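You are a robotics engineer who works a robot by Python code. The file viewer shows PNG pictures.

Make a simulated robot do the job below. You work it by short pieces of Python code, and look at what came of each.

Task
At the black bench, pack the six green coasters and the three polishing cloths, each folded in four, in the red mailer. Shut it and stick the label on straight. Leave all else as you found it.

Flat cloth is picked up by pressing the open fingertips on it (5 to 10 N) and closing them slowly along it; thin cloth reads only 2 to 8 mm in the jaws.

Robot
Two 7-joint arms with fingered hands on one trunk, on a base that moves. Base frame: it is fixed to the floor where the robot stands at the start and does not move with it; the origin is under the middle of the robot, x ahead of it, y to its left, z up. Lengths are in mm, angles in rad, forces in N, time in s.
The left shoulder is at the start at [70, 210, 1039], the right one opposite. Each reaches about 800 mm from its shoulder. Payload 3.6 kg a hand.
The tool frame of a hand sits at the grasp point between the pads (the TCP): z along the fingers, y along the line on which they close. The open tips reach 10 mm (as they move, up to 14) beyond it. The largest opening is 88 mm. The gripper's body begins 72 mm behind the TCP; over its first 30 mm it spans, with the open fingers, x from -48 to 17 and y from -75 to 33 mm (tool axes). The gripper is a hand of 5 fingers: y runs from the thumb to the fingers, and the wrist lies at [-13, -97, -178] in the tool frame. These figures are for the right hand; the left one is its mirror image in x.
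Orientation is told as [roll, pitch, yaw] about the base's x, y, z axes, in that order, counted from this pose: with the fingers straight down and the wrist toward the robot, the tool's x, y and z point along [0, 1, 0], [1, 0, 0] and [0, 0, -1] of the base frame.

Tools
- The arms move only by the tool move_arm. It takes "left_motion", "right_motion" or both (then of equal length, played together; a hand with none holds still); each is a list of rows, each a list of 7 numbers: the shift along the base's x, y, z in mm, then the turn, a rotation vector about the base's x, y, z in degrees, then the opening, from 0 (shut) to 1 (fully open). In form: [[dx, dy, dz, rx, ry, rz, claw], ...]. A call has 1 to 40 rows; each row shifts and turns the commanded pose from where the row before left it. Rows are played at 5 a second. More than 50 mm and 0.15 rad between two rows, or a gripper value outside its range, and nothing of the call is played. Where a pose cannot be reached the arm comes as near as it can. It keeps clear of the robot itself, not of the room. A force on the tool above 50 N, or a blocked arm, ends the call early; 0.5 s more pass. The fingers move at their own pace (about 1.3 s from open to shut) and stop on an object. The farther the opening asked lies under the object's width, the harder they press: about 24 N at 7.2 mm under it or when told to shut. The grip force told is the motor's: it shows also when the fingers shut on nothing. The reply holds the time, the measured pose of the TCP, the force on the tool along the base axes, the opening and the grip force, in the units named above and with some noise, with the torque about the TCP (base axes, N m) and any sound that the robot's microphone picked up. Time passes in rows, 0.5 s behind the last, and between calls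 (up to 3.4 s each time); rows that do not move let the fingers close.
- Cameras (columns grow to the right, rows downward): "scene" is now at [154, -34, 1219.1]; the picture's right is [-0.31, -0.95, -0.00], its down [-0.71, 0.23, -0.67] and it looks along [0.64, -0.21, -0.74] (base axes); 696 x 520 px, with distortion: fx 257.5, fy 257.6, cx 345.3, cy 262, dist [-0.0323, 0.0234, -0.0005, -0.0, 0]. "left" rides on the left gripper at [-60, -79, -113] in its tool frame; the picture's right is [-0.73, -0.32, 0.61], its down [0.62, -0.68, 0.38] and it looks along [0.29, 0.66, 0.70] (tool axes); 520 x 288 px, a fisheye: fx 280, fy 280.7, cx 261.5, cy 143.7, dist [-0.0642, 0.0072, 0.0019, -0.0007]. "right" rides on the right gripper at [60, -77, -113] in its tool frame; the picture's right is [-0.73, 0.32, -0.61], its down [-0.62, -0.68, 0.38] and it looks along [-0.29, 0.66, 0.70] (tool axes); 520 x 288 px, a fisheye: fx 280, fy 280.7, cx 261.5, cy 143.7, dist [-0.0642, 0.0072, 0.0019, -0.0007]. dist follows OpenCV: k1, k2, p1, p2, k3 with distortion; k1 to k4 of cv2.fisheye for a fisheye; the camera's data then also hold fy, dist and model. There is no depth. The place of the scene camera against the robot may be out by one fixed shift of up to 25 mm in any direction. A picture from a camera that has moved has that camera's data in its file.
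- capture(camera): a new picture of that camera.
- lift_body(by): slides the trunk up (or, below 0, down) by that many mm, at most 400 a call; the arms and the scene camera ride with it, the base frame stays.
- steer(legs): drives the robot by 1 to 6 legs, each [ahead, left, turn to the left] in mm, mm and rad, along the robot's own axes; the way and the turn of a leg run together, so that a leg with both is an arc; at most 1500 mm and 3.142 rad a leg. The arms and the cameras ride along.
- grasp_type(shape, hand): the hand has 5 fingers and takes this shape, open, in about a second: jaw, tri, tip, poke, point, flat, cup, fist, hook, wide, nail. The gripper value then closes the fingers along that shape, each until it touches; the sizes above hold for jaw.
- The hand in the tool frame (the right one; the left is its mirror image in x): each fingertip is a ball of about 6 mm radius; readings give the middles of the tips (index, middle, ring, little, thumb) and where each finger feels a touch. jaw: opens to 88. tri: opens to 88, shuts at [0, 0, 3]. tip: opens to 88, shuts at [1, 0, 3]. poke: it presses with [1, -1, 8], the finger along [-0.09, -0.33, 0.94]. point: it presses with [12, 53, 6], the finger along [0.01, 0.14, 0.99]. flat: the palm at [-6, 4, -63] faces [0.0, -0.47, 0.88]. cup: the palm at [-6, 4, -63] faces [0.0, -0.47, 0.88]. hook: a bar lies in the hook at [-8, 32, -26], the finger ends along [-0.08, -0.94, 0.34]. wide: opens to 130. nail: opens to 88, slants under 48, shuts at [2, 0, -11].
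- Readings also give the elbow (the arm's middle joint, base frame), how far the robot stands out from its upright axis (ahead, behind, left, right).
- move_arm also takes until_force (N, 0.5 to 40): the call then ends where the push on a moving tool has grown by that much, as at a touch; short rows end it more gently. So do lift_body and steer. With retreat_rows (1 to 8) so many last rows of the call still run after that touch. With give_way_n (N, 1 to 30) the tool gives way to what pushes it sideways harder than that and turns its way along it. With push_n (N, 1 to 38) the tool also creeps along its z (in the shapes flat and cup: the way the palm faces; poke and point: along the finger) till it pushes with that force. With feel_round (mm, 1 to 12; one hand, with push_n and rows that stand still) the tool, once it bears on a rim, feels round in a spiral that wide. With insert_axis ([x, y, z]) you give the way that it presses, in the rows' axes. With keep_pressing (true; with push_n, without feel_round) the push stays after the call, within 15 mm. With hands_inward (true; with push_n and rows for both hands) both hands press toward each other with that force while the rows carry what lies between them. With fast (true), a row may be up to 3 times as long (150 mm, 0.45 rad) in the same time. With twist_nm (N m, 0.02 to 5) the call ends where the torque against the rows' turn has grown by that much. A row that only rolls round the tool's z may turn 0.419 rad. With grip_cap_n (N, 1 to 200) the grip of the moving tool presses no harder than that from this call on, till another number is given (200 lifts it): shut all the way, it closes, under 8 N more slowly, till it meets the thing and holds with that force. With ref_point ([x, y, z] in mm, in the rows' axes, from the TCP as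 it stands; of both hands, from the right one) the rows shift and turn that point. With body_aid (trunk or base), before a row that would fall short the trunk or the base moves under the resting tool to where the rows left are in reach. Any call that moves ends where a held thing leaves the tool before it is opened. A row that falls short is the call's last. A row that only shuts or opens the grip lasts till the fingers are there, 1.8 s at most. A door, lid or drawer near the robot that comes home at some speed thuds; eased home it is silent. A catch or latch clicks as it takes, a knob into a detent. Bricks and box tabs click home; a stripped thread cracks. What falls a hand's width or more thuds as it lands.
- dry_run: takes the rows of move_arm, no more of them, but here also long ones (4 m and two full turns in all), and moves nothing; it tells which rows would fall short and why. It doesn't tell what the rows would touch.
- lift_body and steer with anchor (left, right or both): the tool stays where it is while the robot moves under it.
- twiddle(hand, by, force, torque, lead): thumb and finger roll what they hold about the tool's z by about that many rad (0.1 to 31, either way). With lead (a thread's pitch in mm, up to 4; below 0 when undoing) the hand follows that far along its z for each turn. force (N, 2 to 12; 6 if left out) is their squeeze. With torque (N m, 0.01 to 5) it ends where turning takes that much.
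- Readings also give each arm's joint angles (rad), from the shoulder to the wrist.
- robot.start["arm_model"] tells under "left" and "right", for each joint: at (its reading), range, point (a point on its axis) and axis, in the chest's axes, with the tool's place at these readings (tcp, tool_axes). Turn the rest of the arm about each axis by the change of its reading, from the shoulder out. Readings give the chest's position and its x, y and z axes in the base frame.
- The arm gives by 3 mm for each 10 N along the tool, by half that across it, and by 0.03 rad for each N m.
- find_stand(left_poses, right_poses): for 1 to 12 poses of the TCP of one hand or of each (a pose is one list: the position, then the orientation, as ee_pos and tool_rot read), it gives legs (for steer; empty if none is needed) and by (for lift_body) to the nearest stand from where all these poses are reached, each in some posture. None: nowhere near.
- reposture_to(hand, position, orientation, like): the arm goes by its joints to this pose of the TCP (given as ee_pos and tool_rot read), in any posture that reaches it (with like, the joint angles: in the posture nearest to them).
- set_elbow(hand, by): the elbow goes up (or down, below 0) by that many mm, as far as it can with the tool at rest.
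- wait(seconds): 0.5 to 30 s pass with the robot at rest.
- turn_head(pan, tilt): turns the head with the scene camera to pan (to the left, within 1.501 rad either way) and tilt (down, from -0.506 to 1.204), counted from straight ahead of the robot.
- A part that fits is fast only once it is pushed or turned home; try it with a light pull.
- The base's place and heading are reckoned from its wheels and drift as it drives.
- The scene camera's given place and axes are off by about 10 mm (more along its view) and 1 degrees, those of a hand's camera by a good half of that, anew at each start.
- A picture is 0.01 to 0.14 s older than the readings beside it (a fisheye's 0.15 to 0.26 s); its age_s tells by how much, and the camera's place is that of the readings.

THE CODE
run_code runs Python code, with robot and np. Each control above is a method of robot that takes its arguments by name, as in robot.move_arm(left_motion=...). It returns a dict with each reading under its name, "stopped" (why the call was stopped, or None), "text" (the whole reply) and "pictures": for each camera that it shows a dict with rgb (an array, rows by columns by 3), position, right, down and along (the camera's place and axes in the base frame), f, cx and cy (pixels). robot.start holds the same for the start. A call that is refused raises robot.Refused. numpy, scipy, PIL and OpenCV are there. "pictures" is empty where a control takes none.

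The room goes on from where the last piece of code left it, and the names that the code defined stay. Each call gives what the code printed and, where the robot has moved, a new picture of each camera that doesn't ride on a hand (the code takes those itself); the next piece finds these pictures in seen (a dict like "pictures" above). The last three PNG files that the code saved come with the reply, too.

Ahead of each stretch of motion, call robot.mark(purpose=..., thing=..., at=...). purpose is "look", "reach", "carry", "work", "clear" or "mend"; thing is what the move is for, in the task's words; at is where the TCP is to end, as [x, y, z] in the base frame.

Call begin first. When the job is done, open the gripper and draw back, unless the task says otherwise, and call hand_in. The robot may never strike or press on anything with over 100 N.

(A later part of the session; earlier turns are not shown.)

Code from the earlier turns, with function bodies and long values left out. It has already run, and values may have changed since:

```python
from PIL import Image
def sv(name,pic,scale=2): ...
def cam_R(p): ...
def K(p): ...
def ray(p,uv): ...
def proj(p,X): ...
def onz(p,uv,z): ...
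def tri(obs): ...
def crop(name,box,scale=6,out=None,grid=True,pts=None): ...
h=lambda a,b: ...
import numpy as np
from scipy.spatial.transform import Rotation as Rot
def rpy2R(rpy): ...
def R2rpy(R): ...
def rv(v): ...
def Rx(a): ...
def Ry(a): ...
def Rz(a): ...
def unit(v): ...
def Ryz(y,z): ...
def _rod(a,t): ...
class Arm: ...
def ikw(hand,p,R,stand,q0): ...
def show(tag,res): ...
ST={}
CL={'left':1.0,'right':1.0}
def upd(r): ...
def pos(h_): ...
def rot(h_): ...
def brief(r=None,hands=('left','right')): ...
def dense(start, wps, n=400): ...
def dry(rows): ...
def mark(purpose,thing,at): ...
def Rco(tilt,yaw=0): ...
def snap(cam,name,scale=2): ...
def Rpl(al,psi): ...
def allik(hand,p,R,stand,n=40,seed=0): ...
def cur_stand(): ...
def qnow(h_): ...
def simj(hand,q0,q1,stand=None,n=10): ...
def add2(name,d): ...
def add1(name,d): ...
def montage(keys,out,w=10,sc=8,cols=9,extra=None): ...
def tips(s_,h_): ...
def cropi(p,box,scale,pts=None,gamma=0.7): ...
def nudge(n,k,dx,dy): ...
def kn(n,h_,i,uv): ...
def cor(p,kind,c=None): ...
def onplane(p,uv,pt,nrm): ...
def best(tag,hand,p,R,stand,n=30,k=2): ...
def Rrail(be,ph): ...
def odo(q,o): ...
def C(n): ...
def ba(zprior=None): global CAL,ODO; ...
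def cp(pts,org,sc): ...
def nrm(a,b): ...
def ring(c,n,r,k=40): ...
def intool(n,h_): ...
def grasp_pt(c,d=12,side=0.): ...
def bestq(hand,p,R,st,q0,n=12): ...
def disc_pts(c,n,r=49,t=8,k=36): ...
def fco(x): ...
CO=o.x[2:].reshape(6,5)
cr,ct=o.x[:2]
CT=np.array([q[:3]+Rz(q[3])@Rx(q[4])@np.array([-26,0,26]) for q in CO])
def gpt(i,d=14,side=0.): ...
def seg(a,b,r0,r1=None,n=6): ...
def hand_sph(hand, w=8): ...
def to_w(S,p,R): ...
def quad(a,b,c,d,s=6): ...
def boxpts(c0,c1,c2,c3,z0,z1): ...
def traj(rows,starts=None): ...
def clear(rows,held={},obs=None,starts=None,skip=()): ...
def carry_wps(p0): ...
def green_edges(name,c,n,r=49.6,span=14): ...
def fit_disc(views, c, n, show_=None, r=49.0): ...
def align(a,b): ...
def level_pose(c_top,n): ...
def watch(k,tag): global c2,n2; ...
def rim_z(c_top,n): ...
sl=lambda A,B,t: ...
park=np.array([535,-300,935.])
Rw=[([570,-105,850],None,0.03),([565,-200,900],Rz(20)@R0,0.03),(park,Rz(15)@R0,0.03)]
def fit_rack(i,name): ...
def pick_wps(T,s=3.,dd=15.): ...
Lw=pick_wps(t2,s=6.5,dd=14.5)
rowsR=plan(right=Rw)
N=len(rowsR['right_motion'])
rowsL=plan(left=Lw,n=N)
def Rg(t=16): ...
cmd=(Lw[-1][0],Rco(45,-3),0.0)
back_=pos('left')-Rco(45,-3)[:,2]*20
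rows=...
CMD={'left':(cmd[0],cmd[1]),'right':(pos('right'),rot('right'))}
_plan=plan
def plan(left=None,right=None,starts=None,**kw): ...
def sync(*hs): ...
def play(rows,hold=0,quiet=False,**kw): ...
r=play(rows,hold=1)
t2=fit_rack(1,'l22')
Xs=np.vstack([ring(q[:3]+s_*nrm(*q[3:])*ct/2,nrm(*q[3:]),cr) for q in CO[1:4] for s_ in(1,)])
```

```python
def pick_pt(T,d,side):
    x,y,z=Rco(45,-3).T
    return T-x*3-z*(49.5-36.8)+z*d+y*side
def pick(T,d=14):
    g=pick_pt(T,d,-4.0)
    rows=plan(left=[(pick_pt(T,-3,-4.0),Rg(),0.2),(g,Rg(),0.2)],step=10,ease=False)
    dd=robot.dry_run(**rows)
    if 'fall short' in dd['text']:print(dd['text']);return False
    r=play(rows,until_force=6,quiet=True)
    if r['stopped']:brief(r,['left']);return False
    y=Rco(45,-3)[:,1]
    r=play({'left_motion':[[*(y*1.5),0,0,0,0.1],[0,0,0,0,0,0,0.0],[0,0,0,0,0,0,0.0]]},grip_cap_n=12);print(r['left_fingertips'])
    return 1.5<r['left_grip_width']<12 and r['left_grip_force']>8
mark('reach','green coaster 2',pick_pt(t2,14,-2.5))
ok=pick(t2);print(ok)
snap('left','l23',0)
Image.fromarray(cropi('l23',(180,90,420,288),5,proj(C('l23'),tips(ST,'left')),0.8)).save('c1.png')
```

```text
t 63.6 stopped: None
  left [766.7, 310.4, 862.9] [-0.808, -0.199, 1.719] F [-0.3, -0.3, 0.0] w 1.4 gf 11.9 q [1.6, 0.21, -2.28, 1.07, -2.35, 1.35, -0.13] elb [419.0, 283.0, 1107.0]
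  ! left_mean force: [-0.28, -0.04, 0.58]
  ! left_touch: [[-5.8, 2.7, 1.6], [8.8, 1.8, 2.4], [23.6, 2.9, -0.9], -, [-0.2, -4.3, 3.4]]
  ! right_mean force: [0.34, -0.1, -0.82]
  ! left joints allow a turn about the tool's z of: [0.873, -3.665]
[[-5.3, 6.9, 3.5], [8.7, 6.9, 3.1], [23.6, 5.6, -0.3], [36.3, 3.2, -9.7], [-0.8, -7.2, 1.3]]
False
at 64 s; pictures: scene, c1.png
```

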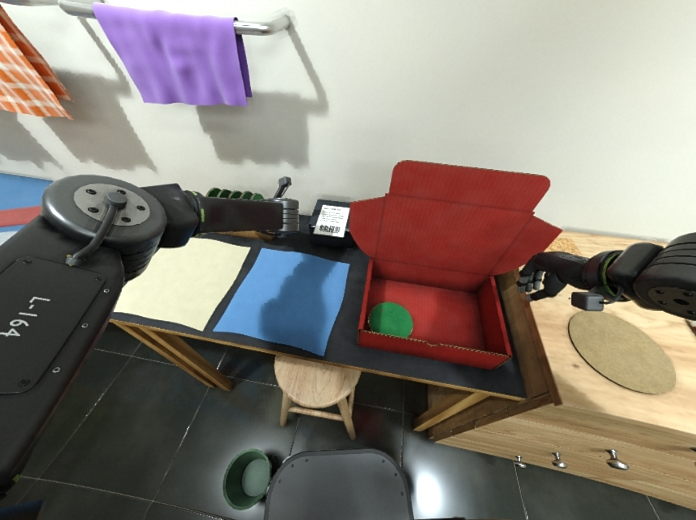

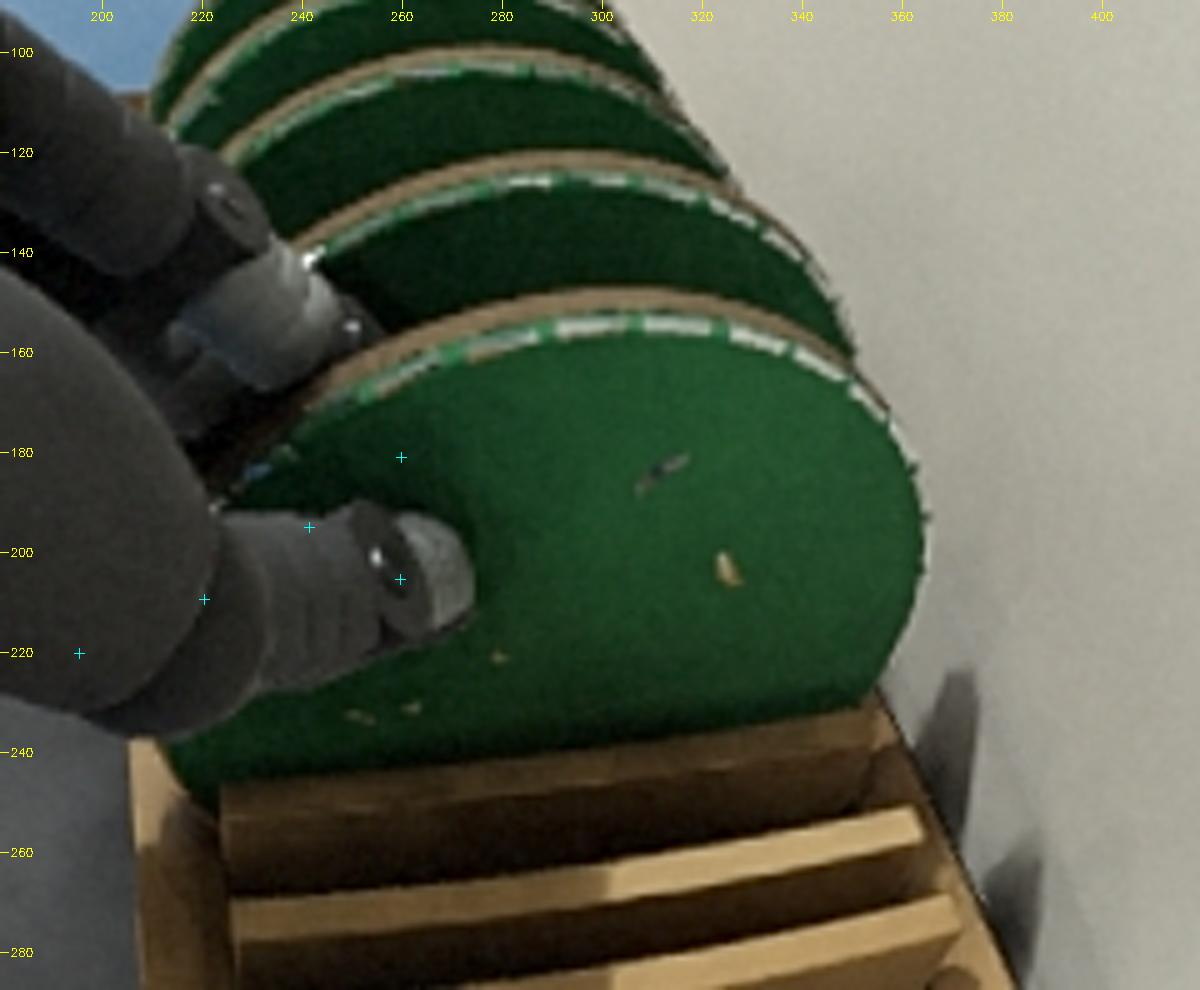

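```python
TI=16
def Rhand(al,psi): return Rpl(al,psi)@Rx(-TI)
cen_t=Rx(TI)@np.array([4,0,37.])     # coaster centre in the tool frame
COAST=np.c_[ring(cen_t,Rx(TI)@np.array([0,1.,0]),47,24),np.full(24,3)]
PSI=-20
def place_pose(k,al,cen=cen_t,Rrel=None):
    # k: coasters already under its far edge
    Rc=Rpl(al,PSI);hd=np.array([np.cos(np.radians(PSI)),np.sin(np.radians(PSI)),0])
    foot=np.array([588,-90,783.+5.6*k])+49.5*hd
    c=foot-Rc[:,2]*49.5-Rc[:,1]*2.8
    R=Rc@(Rx(-TI) if Rrel is None else Rrel)
    return c-R@cen,R
def carry_rows(k,al=30):
    p0,R0_=CMD['left'];pp,Rp_=place_pose(k,al)
    up=p0+[0,0,42]
    return plan(left=[(up,R0_,0),([675,p0[1]-60,935],sl(R0_,Rp_,0.25),0),([545,90,935],sl(R0_,Rp_,0.65),0),([535,-50,pp[2]+75],sl(R0_,Rp_,0.95),0),(pp+[-14,0,16],Rp_,0)],step=[22,42,42,42,32])
for al in(30,):
    rows=carry_rows(0,al);print(place_pose(0,al)[0]);dry(rows);clear(rows,{'left':COAST})
```

```text
[566.8 -78.  828.7]
18 rows; every row is in reach
left fingertips at the last pose, as now bent (base frame): [[552.0, -72.0, 837.0], [547.0, -86.0, 837.0], [541.0, -99.0, 840.0], [532.0, -109.0, 849.0], [559.0, -80.0, 848.0]]
   near ('left_held', 'rack') -0 mm at row 2 [767.0, 311.0, 815.0]
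   near ('left_held', 'bench') 10 mm at row 1 [790.0, 309.0, 793.0]
   near ('left_held', 'box') 11 mm at row 16 [587.0, -37.0, 859.0]
   near ('left', 'box') 23 mm at row 18 [489.0, -93.0, 871.0]
at 64 s; pictures: scene
```

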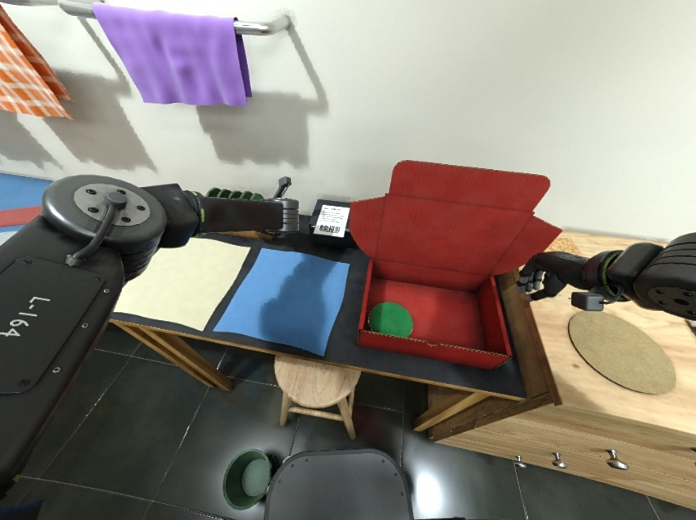

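```python
def carry_rows(k,al=30):
    p0,R0_=CMD['left'];pp,Rp_=place_pose(k,al)
    up=p0+[0,0,48]
    return plan(left=[(up,R0_,0),([675,p0[1]*.75+15,940],sl(R0_,Rp_,0.25),0),([545,90,940],sl(R0_,Rp_,0.65),0),([535,-70,905],sl(R0_,Rp_,0.95),0),(pp+[-14,-2,16],Rp_,0)],step=[22,42,42,42,32])
def inhand(tag,show_='c1.png'):
    snap('left','l'+tag,0);snap('right','r'+tag,0)
    R=rot('left');n=-R@Rx(TI)@np.array([0,1.,0]);c=pos('left')+R@cen_t+n*2.8
    c,n=fit_disc(['l'+tag],c,n)
    U=ring(c,n,49,36)
    if show_:Image.fromarray(np.hstack([cropi('l'+tag,(180,100,400,288),3,proj(C('l'+tag),U)),cropi('r'+tag,(100,0,400,188),3,proj(C('r'+tag),U))])).save(show_)
    cen=R.T@(c-n*2.8-pos('left'));nt=R.T@n
    print('in hand',cen,'roll %.1f pitch %.1f'%(np.degrees(np.arcsin(nt[0])),np.degrees(np.arcsin(nt[2]))))
    return c-n*2.8,n
rows=carry_rows(0,30);clear(rows,{'left':COAST},skip=('rack','bench'))
mark('carry','green coaster 2',place_pose(0,30)[0])
r=play(rows)
cm,nm=inhand('24')
```

```text
near ('left_held', 'box') 14 mm at row 19 [623.0, -97.0, 803.0]
   near ('left', 'box') 23 mm at row 19 [489.0, -95.0, 871.0]
   near ('left_held', 'lid') 29 mm at row 17 [608.0, -78.0, 852.0]
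t 68.0 stopped: None
  left [553.1, -80.5, 843.7] [-0.005, 0.766, 2.789] F [0.7, -0.5, -0.1] w 0.7 gf 12.1 q [1.57, -0.03, -1.81, 1.59, -1.69, 1.28, 1.13] elb [433.0, 205.0, 1108.0]
  ! left_touch: [[-5.8, 3.1, 2.9], [9.3, 2.5, 3.4], [22.2, -0.2, -0.6], -, [0.0, -2.8, 2.5]]
  ! left joints allow a turn about the tool's z of: [1.047, -2.269]
disc [578.  -94.3 817. ] n [0.697, -0.147, 0.702] tilt 45.4 {'l24': 73} med res 0.10
in hand [ 4.9  1.  38.7] roll -5.9 pitch -0.9
at 68 s; pictures: scene, c1.png
```

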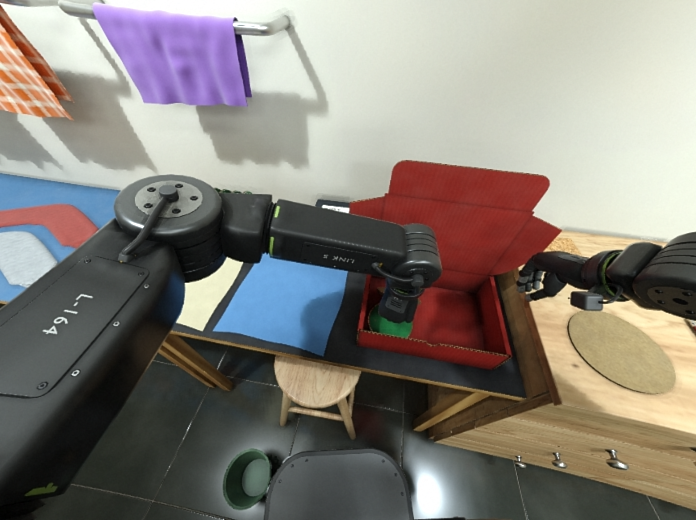

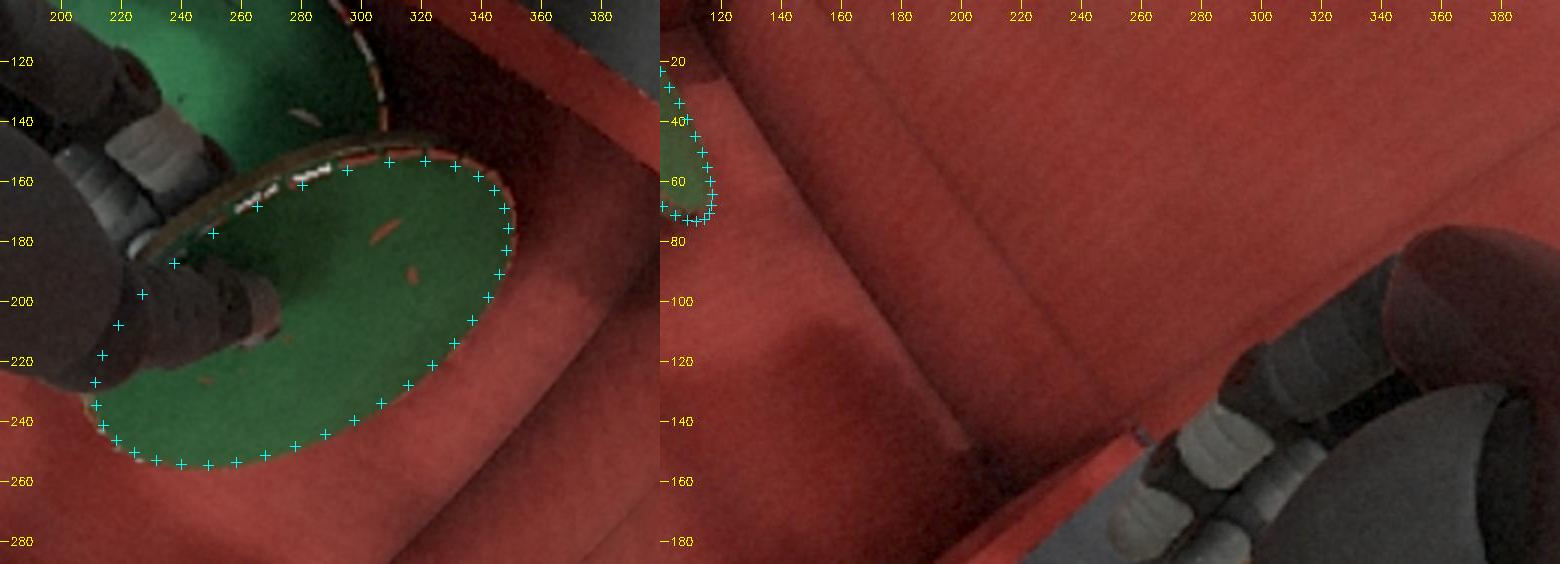

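```python
TI=0;PSI=-15
cen_t=np.array([5,1,38.7])
COAST=np.c_[ring(cen_t,np.array([0,1.,0]),47,24),np.full(24,3)]
def set_pose(zfoot,al,cm,nm,ctr=(588,-90)):
    # hand pose that tilts the measured coaster to al, its low edge at zfoot
    Rc=Rpl(al,PSI);hd=np.array([np.cos(np.radians(PSI)),np.sin(np.radians(PSI)),0])
    c=np.array([*ctr,zfoot])+49.5*hd-Rc[:,2]*49.5-Rc[:,1]*2.8
    R0_=Rc@rot('left').T       # nominal turn
    Rd=align(R0_@nm,-Rc[:,1])
    Rd=Rot.from_rotvec(Rot.from_matrix(Rd).as_rotvec()*0.7).as_matrix()@R0_
    return c+Rd@(pos('left')-cm),Rd@rot('left')
def release_rows(p,R):
    Rc=Rpl(33,PSI)
    return plan(left=[(p-Rc[:,2]*22+Rc[:,1]*0,R,0.26)],starts={'left':(p,R,0.26)},ease=False,n=1)
pp,Rp_=set_pose(783.5,33,cm,nm);print(pp)
mid=(pos('left')+pp)/2+[0,0,3]
rows=plan(left=[(mid,sl(rot('left'),Rp_,.5),0),(pp,Rp_,0)],step=10,rstep=4)
dry(rows);clear(rows,{'left':COAST})
rr=release_rows(pp,Rp_);clear(rr,starts={'left':(pp,Rp_,0.26)});
```

```text
[568.  -79.7 835.4]
5 rows; every row is in reach
left fingertips at the last pose, as now bent (base frame): [[569.0, -73.0, 828.0], [565.0, -88.0, 828.0], [559.0, -101.0, 829.0], [548.0, -112.0, 836.0], [575.0, -82.0, 839.0]]
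   near ('left_held', 'bench') -1 mm at row 1 [609.0, -105.0, 782.0]
   near ('left_held', 'box') -0 mm at row 5 [638.0, -91.0, 787.0]
   near ('left', 'box') 23 mm at row 3 [490.0, -96.0, 868.0]
   near ('left', 'box') 10 mm at row 1 [477.0, -91.0, 867.0]
at 68 s; pictures: scene
```

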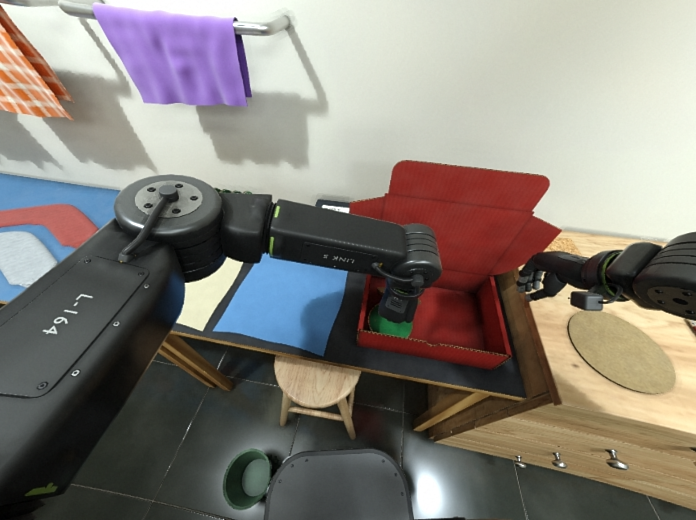

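```python
mid=(pos('left')+pp)/2+[0,0,6]
mark('carry','green coaster 2',pp)
r=play(plan(left=[(mid,sl(rot('left'),Rp_,.5),0),(pp,Rp_,0)],step=10,rstep=4))
cm,nm=inhand('25','c1.png')
Rc=Rpl(33,PSI);u=Rc[:,2]
mark('clear','green coaster 2',pp-u*22)
r=play({'left_motion':[[0,0,0,0,0,0,0.16],[0,0,0,0,0,0,0.24],[*(-u*22),0,0,0,0.24],[0,0,0,0,0,0,0.24]]})
snap('left','l26',2);snap('right','r26',2)
```

```text
t 69.7 stopped: None
  left [568.6, -79.9, 834.1] [-0.112, 0.977, 2.745] F [0.2, -0.2, -0.2] w 0.7 gf 12.3 q [1.53, -0.03, -1.85, 1.67, -2.0, 1.26, 1.33] elb [432.0, 206.0, 1095.0]
  ! left_touch: [[-6.2, 2.7, 2.8], [8.8, 1.8, 3.2], [22.0, 1.4, 0.1], -, [1.0, -2.9, 3.0]]
  ! left joints allow a turn about the tool's z of: [0.873, -2.793]
disc [598.7 -92.6 813.4] n [0.548, -0.131, 0.826] tilt 34.3 {'l25': 73} med res 0.15
in hand [ 4.7  1.7 38.4] roll -5.2 pitch 0.5
t 72.4 stopped: None
  left [550.9, -75.1, 846.3] [-0.112, 0.979, 2.744] F [0.6, -0.9, 0.2] w 18.6 gf 0.0 q [1.6, -0.02, -1.89, 1.76, -1.96, 1.24, 1.41] elb [433.0, 209.0, 1118.0]
  ! left joints allow a turn about the tool's z of: [0.873, -2.793]
at 73 s; pictures: scene, c1.png, l26.png, r26.png
```

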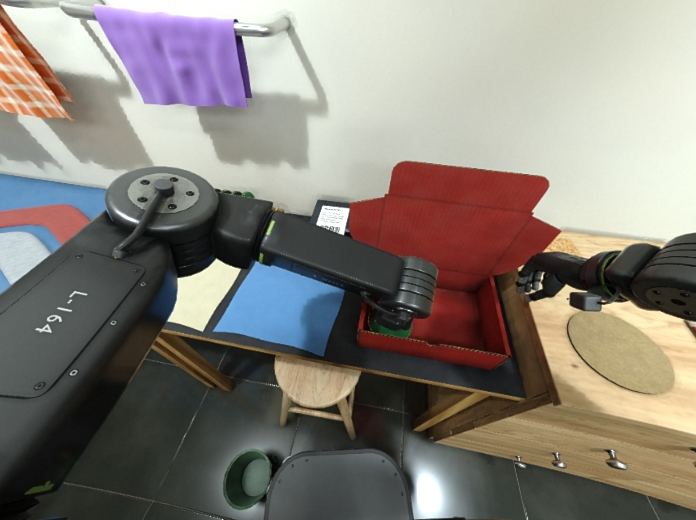

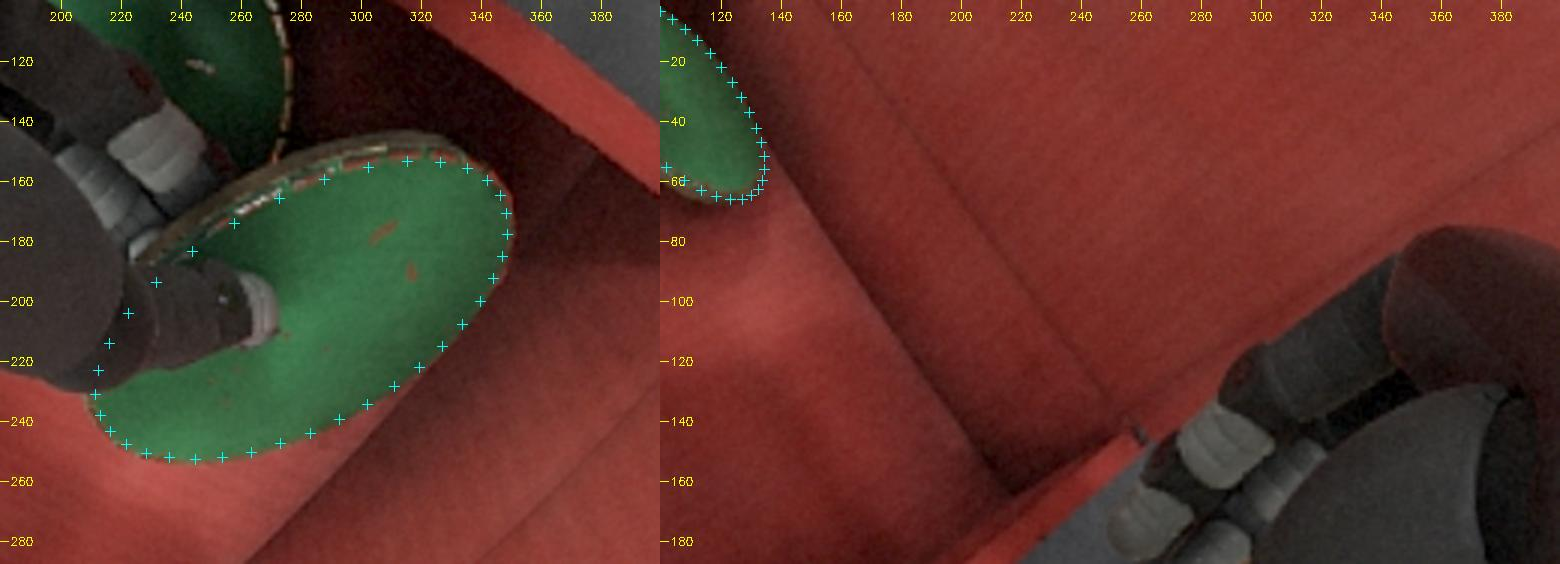

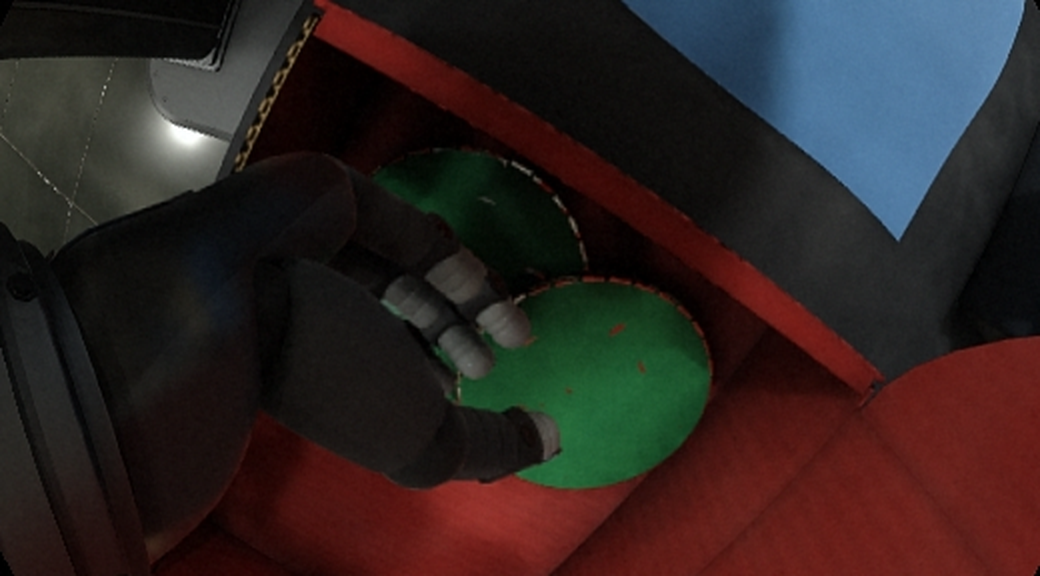

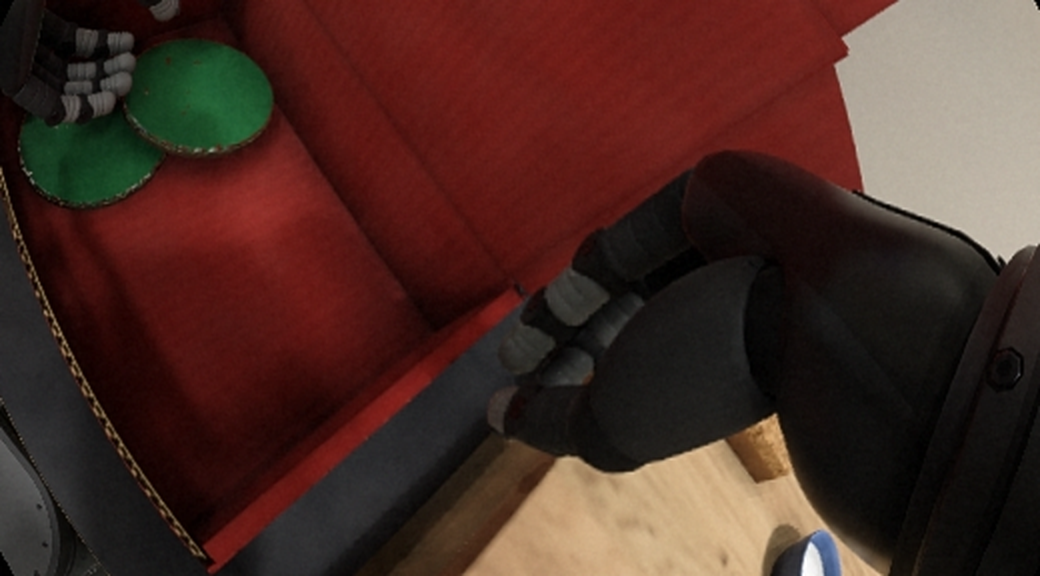

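```python
def top_of_stack(tag,k):
    snap('right','rs'+tag,0)
    c,n=fit_disc(['rs'+tag],[589,-91,786+5.6*k],[0.08,0,1],r=48.3)
    return c,n
c,n=top_of_stack('2',1)
def to_rack(i):
    p0,R0_=CMD['left'];T=CT[i]+[0,1,0];pre=pick_pt(T,-14,-4)
    Lw=[([530,p0[1]+12,905],sl(R0_,Rg(),0.08),0.22),([550,100,940],sl(R0_,Rg(),0.4),0.22),(pre+[-50,-25,32],sl(R0_,Rg(),0.88),0.21),(pre,Rg(),0.2)]
    rows=plan(left=Lw,step=[32,44,44,32])
    d=robot.dry_run(**rows);rep=clear(rows)
    if 'fall short' in d['text'] or min(v[0] for v in rep.values())<4:print(d['text']);return None
    mark('reach','green coaster %d'%(i+1),pick_pt(T,14,-2.5))
    r=play(rows)
    if r['stopped']:return None
    snap('left','lr%d'%i,0)
    t=fit_rack(i,'lr%d'%i)
    if i<5:
        tn=fit_rack(i+1,'lr%d'%i);print('gap',(tn-t)@Rco(45,-3)[:,1])
    return t
t=to_rack(2)
ok=False
if t is not None and np.linalg.norm(t-CT[2])<6:
    ok=pick(t)
snap('left','l27',0)
Image.fromarray(cropi('l27',(180,90,420,288),4,proj(C('l27'),tips(ST,'left')),0.8)).save('c1.png')
```

```text
disc [595.7 -88.  788.1] n [0.086, 0.095, 0.992] tilt 7.4 {'rs2': 81} med res 0.14
   near ('left', 'box') 12 mm at row 1 [479.0, -91.0, 865.0]
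t 76.5 stopped: None
  left [748.4, 338.9, 882.7] [-0.806, -0.192, 1.721] F [-0.6, -0.3, 0.1] w 15.6 gf 0.0 q [1.78, 0.22, -2.52, 1.23, -2.2, 1.25, -0.01] elb [414.0, 291.0, 1157.0]
  ! left joints allow a turn about the tool's z of: [0.698, -6.283]
coaster 3 pts 23 [-0.3 -2.3  4.2] top [769.5 343.4 862.4] was [765.2 341.7 862.4] res 0.60
coaster 4 pts 15 [ 0.  -1.6 -0. ] top [766.8 375.7 862.1] was [766.8 374.1 862.2] res 0.36
gap 32.06661089415317
t 79.8 stopped: None
  left [773.2, 340.4, 862.2] [-0.806, -0.192, 1.719] F [0.0, 0.4, 0.0] w 6.0 gf 10.1 q [1.62, 0.22, -2.35, 1.02, -2.3, 1.25, -0.14] elb [417.0, 288.0, 1111.0]
  ! left_mean force: [0.02, 0.05, -0.03]
  ! left_touch: [[-5.2, 2.9, 1.4], [10.0, 2.6, 1.9], [23.5, 2.7, -1.3], [33.7, 4.3, -7.0], [-0.1, -3.1, 3.2]]
  ! right_mean force: [0.25, -0.24, -0.55]
  ! left joints allow a turn about the tool's z of: [0.698, -1.222]
[[-5.3, 7.2, 1.5], [9.8, 6.9, 2.5], [23.5, 7.4, -0.3], [35.9, 5.1, -9.8], [-1.6, -8.1, 2.6]]
at 80 s; pictures: scene, c1.png
```

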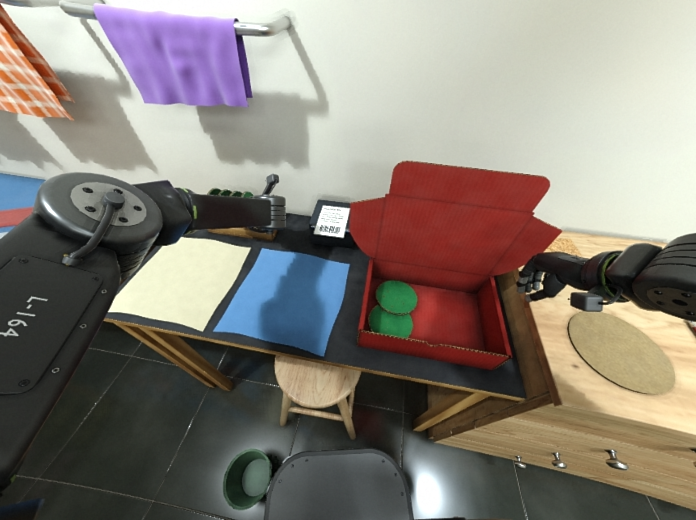

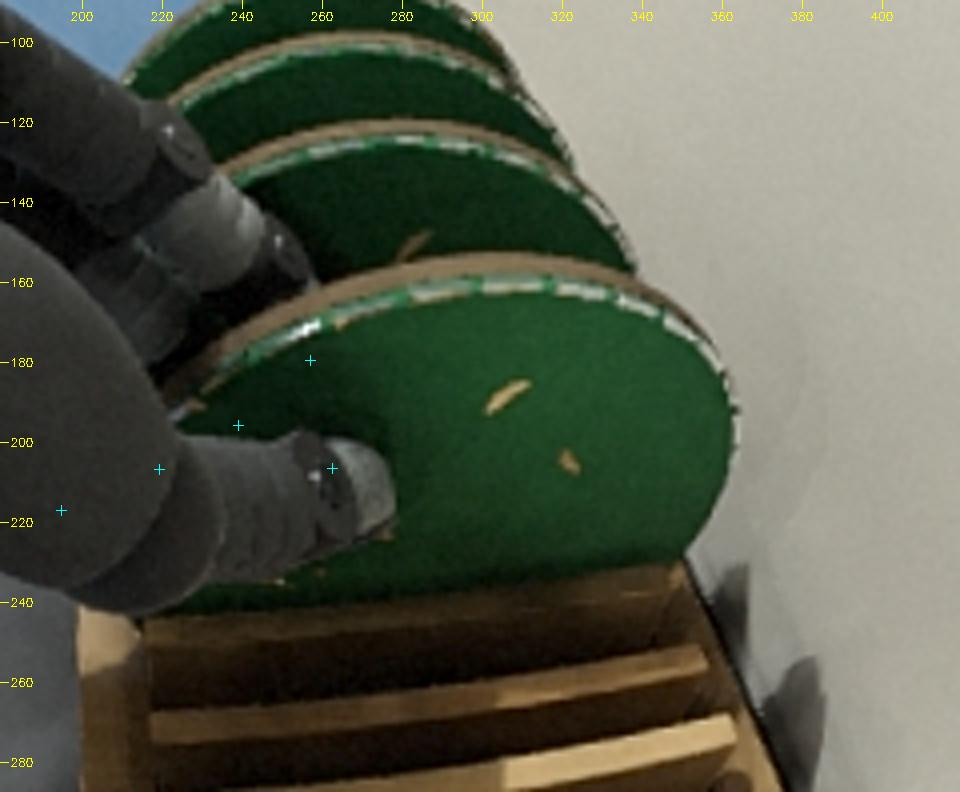

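```python
AL=31
def lay(i,zfoot,ctr=(589,-89)):
    p0,R0_=CMD['left'];Rp_=Rpl(AL,PSI);hd=np.array([np.cos(np.radians(PSI)),np.sin(np.radians(PSI)),0])
    pp=np.array([*ctr,zfoot])+49.5*hd-Rp_[:,2]*49.5-Rp_[:,1]*2.8-Rp_@np.array([5,1.5,38.])
    rows=plan(left=[(p0+[0,0,48],R0_,0),([675,p0[1]*.75+15,940],sl(R0_,Rp_,0.25),0),([545,90,940],sl(R0_,Rp_,0.65),0),([535,-72,910],sl(R0_,Rp_,0.95),0),(pp+[-9,0,12],Rp_,0)],step=[22,44,44,42,30])
    d=robot.dry_run(**rows);rep=clear(rows,{'left':COAST},skip=('rack','bench'))
    if 'fall short' in d['text'] or min(v[0] for v in rep.values())<4:print(d['text']);return False
    mark('carry','green coaster %d'%(i+1),pp)
    r=play(rows)
    if r['stopped']:return False
    cm,nm=inhand('p%d'%i,None)
    pp,Rp_=set_pose(zfoot,AL,cm,nm,ctr)
    if np.linalg.norm(pp-pos('left'))>26:print('far',pp);return False
    r=play(plan(left=[(pp,Rp_,0)],step=7,rstep=3,ease=False),quiet=True);print(r['left_force'])
    u=Rpl(AL,PSI)[:,2]
    mark('clear','green coaster %d'%(i+1),pp-u*22)
    r=play({'left_motion':[[0,0,0,0,0,0,0.16],[0,0,0,0,0,0,0.24],[*(-u*22),0,0,0,0.24],[0,0,0,0,0,0,0.24]]})
    return True
if ok and lay(2,788.5):
    c,n=top_of_stack('3',2)
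snap('right','r28',2)
```

```text
near ('left_held', 'box') 6 mm at row 19 [631.0, -90.0, 804.0]
   near ('left', 'box') 19 mm at row 19 [487.0, -96.0, 866.0]
   near ('left_held', 'lid') 27 mm at row 17 [611.0, -86.0, 849.0]
t 84.3 stopped: None
  left [559.1, -78.2, 848.7] [-0.007, 1.026, 2.873] F [0.7, -0.8, -0.7] w 3.2 gf 11.7 q [1.66, -0.02, -1.94, 1.76, -1.97, 1.14, 1.5] elb [432.0, 209.0, 1131.0]
  ! left_touch: [[-3.3, 2.9, 1.4], [9.2, 1.0, 2.9], [21.4, -0.5, -1.1], -, [0.8, -4.7, 1.9]]
  ! left joints allow a turn about the tool's z of: [0.873, -2.618]
disc [588.1 -91.9 831.9] n [0.547, -0.026, 0.837] tilt 33.2 {'lp2': 73} med res 0.23
in hand [ 6.1  0.8 35.6] roll -6.9 pitch 1.4
[0.7, -0.6, -0.2]
t 87.5 stopped: None
  left [551.2, -72.7, 845.8] [-0.145, 1.044, 2.712] F [0.9, -0.8, -0.1] w 21.2 gf 0.1 q [1.61, -0.01, -1.91, 1.8, -2.05, 1.23, 1.48] elb [433.0, 212.0, 1117.0]
  ! left joints allow a turn about the tool's z of: [0.698, -2.793]
disc [597.7 -81.8 786. ] n [-0.048, -0.172, 0.984] tilt 10.3 {'rs3': 58} med res 0.75
at 87 s; pictures: scene, r28.png
```

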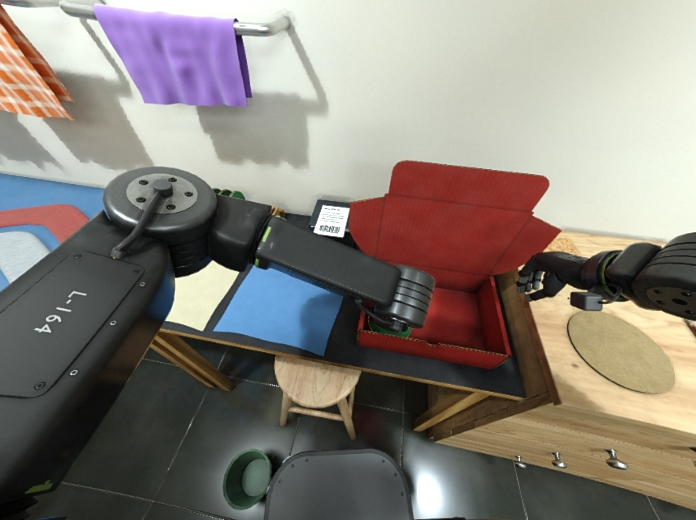

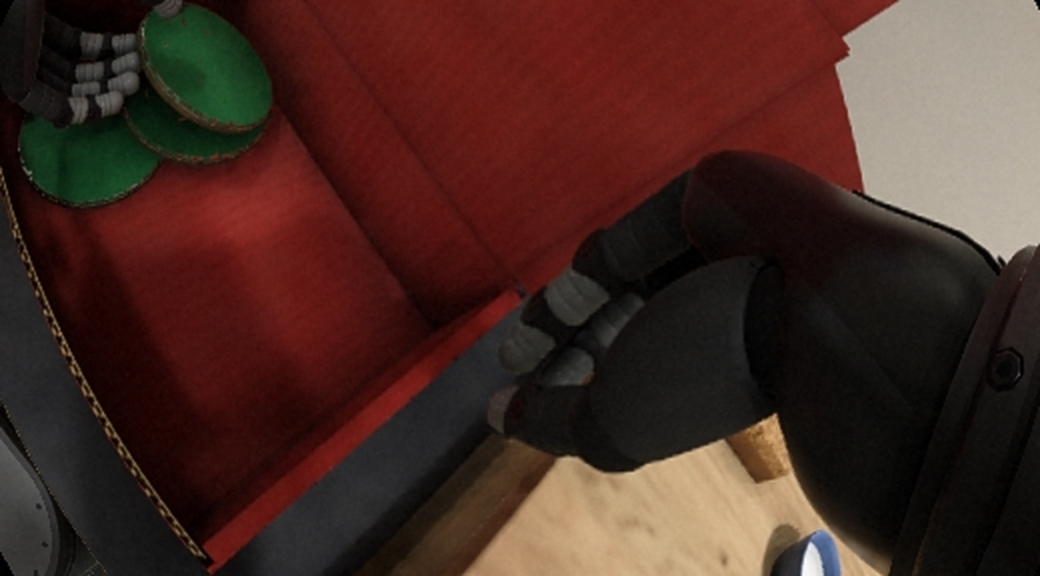

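```python
r=upd(robot.wait(seconds=0.5));brief(r,['left'])
c,n=top_of_stack('3',2)
Image.fromarray(cropi('rs3',(0,0,200,140),5,proj(C('rs3'),ring(c,n,48.3,36)),0.8)).save('c1.png')
```

```text
t 88.0 stopped: None
  left [551.5, -72.6, 845.4] [-0.145, 1.042, 2.712] F [0.7, -0.7, 0.0] w 21.9 gf 0.0 q [1.61, -0.01, -1.91, 1.8, -2.05, 1.23, 1.47] elb [433.0, 212.0, 1117.0]
  ! left_mean force: [0.64, -0.75, -0.09]
  ! left_touch: [-, [8.8, 13.6, 8.4], -, -, -]
  ! right_mean force: [0.08, -0.05, -0.35]
disc [597.3 -82.3 786.3] n [-0.049, -0.168, 0.985] tilt 10.1 {'rs3': 61} med res 0.69
at 88 s; pictures: scene, c1.png
```

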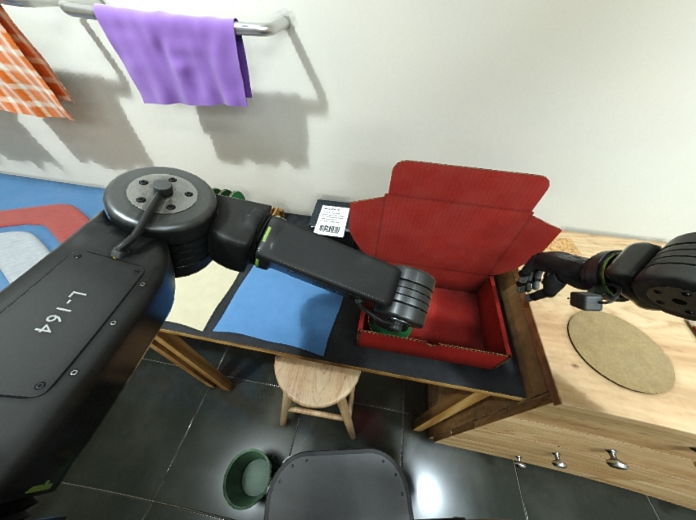

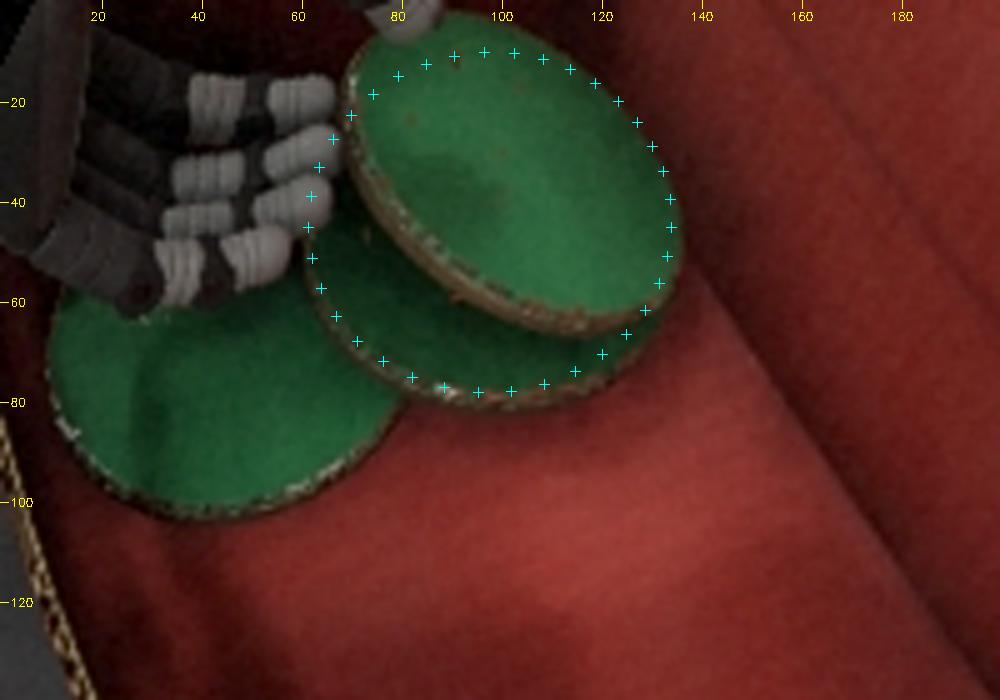

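```python
mark('clear','green coaster 3',pos('left')+[-7,2,1])
r=play({'left_motion':[[-6.5,1.7,1,0,0,0,0.24],[0,0,0,0,0,0,0.24]]})
c,n=top_of_stack('3',2)
Image.fromarray(cropi('rs3',(0,0,200,140),4,proj(C('rs3'),ring(c,n,48.3,36)),0.8)).save('c2.png')
```

```text
t 88.6 stopped: None
  left [545.7, -70.8, 846.9] [-0.145, 1.042, 2.712] F [1.4, -1.1, 0.2] w 22.3 gf 0.1 q [1.61, -0.01, -1.91, 1.83, -2.06, 1.24, 1.49] elb [432.0, 214.0, 1118.0]
  ! left joints allow a turn about the tool's z of: [0.698, -2.793]
disc [594.1 -86.6 793.3] n [0.078, -0.006, 0.997] tilt 4.5 {'rs3': 83} med res 0.24
at 89 s; pictures: scene, c2.png
```

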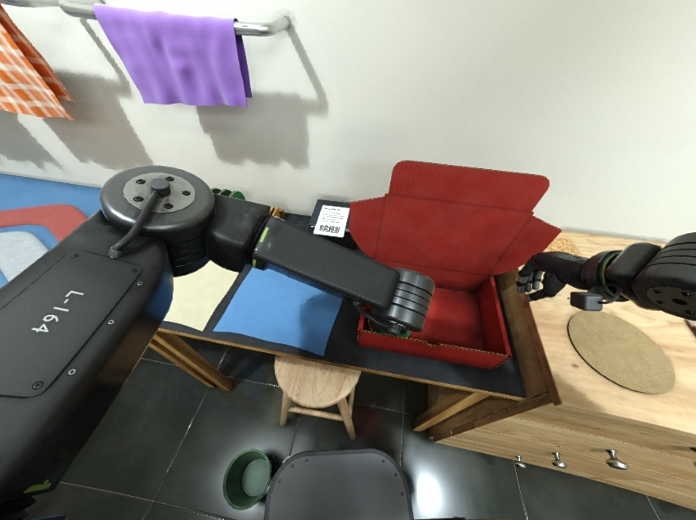

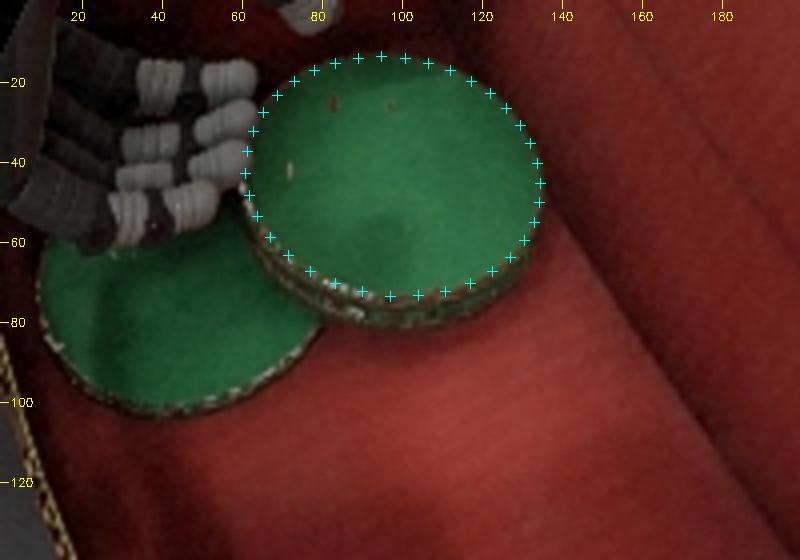

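```python
def lay(i,zfoot,ctr=(589,-89)):
    p0,R0_=CMD['left'];Rp_=Rpl(AL,PSI);hd=np.array([np.cos(np.radians(PSI)),np.sin(np.radians(PSI)),0])
    pp=np.array([*ctr,zfoot])+49.5*hd-Rp_[:,2]*49.5-Rp_[:,1]*2.8-Rp_@np.array([5.5,1.2,37.])
    rows=plan(left=[(p0+[0,0,48],R0_,0),([675,p0[1]*.75+15,940],sl(R0_,Rp_,0.25),0),([545,90,940],sl(R0_,Rp_,0.65),0),([535,-72,915],sl(R0_,Rp_,0.95),0),(pp+[-9,0,12],Rp_,0)],step=[22,44,44,42,30])
    d=robot.dry_run(**rows);rep=clear(rows,{'left':COAST},skip=('rack','bench'))
    if 'fall short' in d['text'] or min(v[0] for v in rep.values())<3:print(d['text']);return False
    mark('carry','green coaster %d'%(i+1),pp)
    r=play(rows)
    if r['stopped']:return False
    cm,nm=inhand('p%d'%i,None)
    pp,Rp_=set_pose(zfoot,AL,cm,nm,ctr)
    if np.linalg.norm(pp-pos('left'))>26:print('far',pp);return False
    r=play(plan(left=[(pp,Rp_,0)],step=7,rstep=3,ease=False),quiet=True);print(r['left_force'])
    w=-hd*26+np.array([0,0,12.])
    mark('clear','green coaster %d'%(i+1),pp+w)
    r=play({'left_motion':[[0,0,0,0,0,0,0.16],[0,0,0,0,0,0,0.24],[*w,0,0,0,0.24],[0,0,0,0,0,0,0.24]]})
    return True
def cycle(i,zfoot):
    t=to_rack(i)
    if t is None or np.linalg.norm(t-CT[i])>6:return False
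    if not pick(t):print('pick?');return False
    if not lay(i,zfoot):return False
    top_of_stack(str(i+1),i)
    Image.fromarray(cropi('rs%d'%(i+1),(0,0,200,140),4,None,0.8)).save('c2.png')
    return True
print(cycle(3,793.5))
```

```text
near ('left', 'box') 6 mm at row 1 [474.0, -86.0, 862.0]
t 92.4 stopped: None
  left [749.6, 371.7, 882.4] [-0.803, -0.197, 1.719] F [-0.1, -0.2, -0.6] w 17.9 gf 0.1 q [1.75, 0.32, -2.45, 1.22, -2.29, 1.24, -0.08] elb [404.0, 318.0, 1146.0]
  ! left joints allow a turn about the tool's z of: [0.698, -6.283]
coaster 4 pts 23 [-0.6 -1.3  0.9] top [767.8 374.6 862.1] was [766.8 374.1 862.2] res 0.45
coaster 5 pts 17 [-0.  -0.5  1.2] top [769.7 407.1 862. ] was [768.5 407.2 862. ] res 0.40
gap 32.610868434978705
t 95.9 stopped: None
  left [771.1, 372.5, 861.6] [-0.805, -0.197, 1.716] F [-0.4, 1.4, -0.7] w 1.2 gf 11.9 q [1.63, 0.26, -2.4, 1.02, -2.31, 1.18, -0.14] elb [412.0, 302.0, 1114.0]
  ! left_mean force: [-0.11, 0.99, 0.09]
  ! left_touch: [[-5.9, 2.3, 2.9], [8.1, 1.7, 2.4], [23.9, 2.3, 1.0], [32.6, 2.0, -6.9], [-0.7, -4.2, 3.6]]
  ! right_mean force: [-0.1, 0.24, -0.47]
  ! left joints allow a turn about the tool's z of: [0.698, -1.222]
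[[-6.4, 4.7, 4.8], [9.3, 6.2, 4.3], [24.6, 5.3, 0.9], [35.6, 3.1, -10.4], [-1.5, -8.3, 1.9]]
pick?
False
at 96 s; pictures: scene
```

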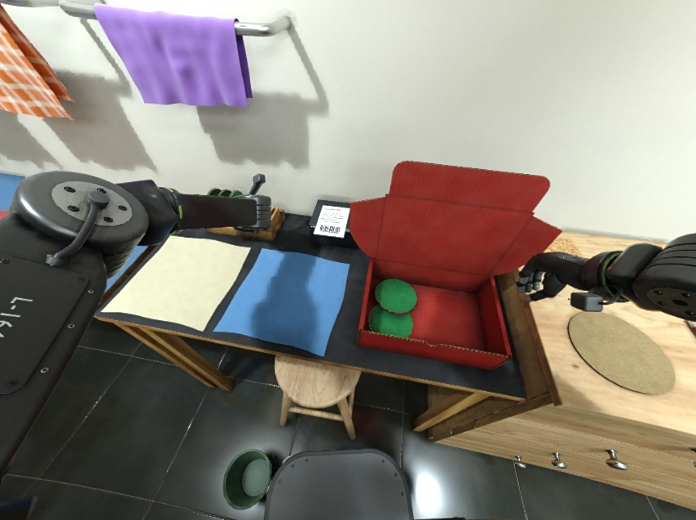

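```python
def touched(h_):
    t=[l for l in ST['text'].split('\n') if l.startswith(h_+'_touch')]
    return eval(t[0].split(':',1)[1].replace('-,','None,').replace('-]','None]')) if t else [None]*5
def pinch_ok():
    t=touched('left');return t[4] is not None and t[1] is not None and t[2] is not None and 3.5<t[1][1]-t[4][1]<9
def cycle(i,zfoot):
    t=to_rack(i)
    if t is None or np.linalg.norm(t-CT[i])>6:return False
    pick(t)
    if not pinch_ok():print('pick?');return False
    if not lay(i,zfoot):return False
    top_of_stack(str(i+1),i)
    Image.fromarray(cropi('rs%d'%(i+1),(0,0,200,140),4,None,0.8)).save('c2.png')
    return True
print(pinch_ok())
if pinch_ok() and lay(3,793.5):
    top_of_stack('4',3)
    Image.fromarray(cropi('rs4',(0,0,200,140),4,None,0.8)).save('c2.png')
```

```text
True
   near ('left_held', 'box') 6 mm at row 20 [631.0, -89.0, 808.0]
   near ('left', 'box') 21 mm at row 20 [487.0, -95.0, 870.0]
   near ('left_held', 'lid') 25 mm at row 18 [616.0, -74.0, 843.0]
t 100.5 stopped: None
  left [559.8, -78.3, 853.3] [0.0, 1.026, 2.882] F [1.0, -0.4, -0.2] w 0.2 gf 11.3 q [1.66, -0.02, -1.93, 1.77, -1.96, 1.14, 1.5] elb [432.0, 210.0, 1133.0]
  ! left_touch: [[-4.8, 2.8, 4.0], [8.4, -0.4, 2.7], [22.6, -1.4, -1.6], -, [-0.5, -3.8, 1.9]]
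  ! left joints allow a turn about the tool's z of: [0.873, -2.618]
disc [589.3 -89.7 838.9] n [0.511, 0.064, 0.857] tilt 31.0 {'lp3': 75} med res 0.12
in hand [ 4.  -1.2 34.4] roll -11.1 pitch -2.1
[0.5, -0.6, 0.4]
t 104.0 stopped: None
  left [545.4, -73.7, 851.3] [-0.206, 0.99, 2.637] F [1.3, 0.1, 0.1] w 20.9 gf 0.0 q [1.59, -0.02, -1.87, 1.8, -2.0, 1.31, 1.4] elb [433.0, 209.0, 1113.0]
  ! left joints allow a turn about the tool's z of: [0.698, -2.793]
disc [594.8 -91.8 799.5] n [0.076, -0.01, 0.997] tilt 4.4 {'rs4': 90} med res 0.22
at 104 s; pictures: scene, c2.png
```

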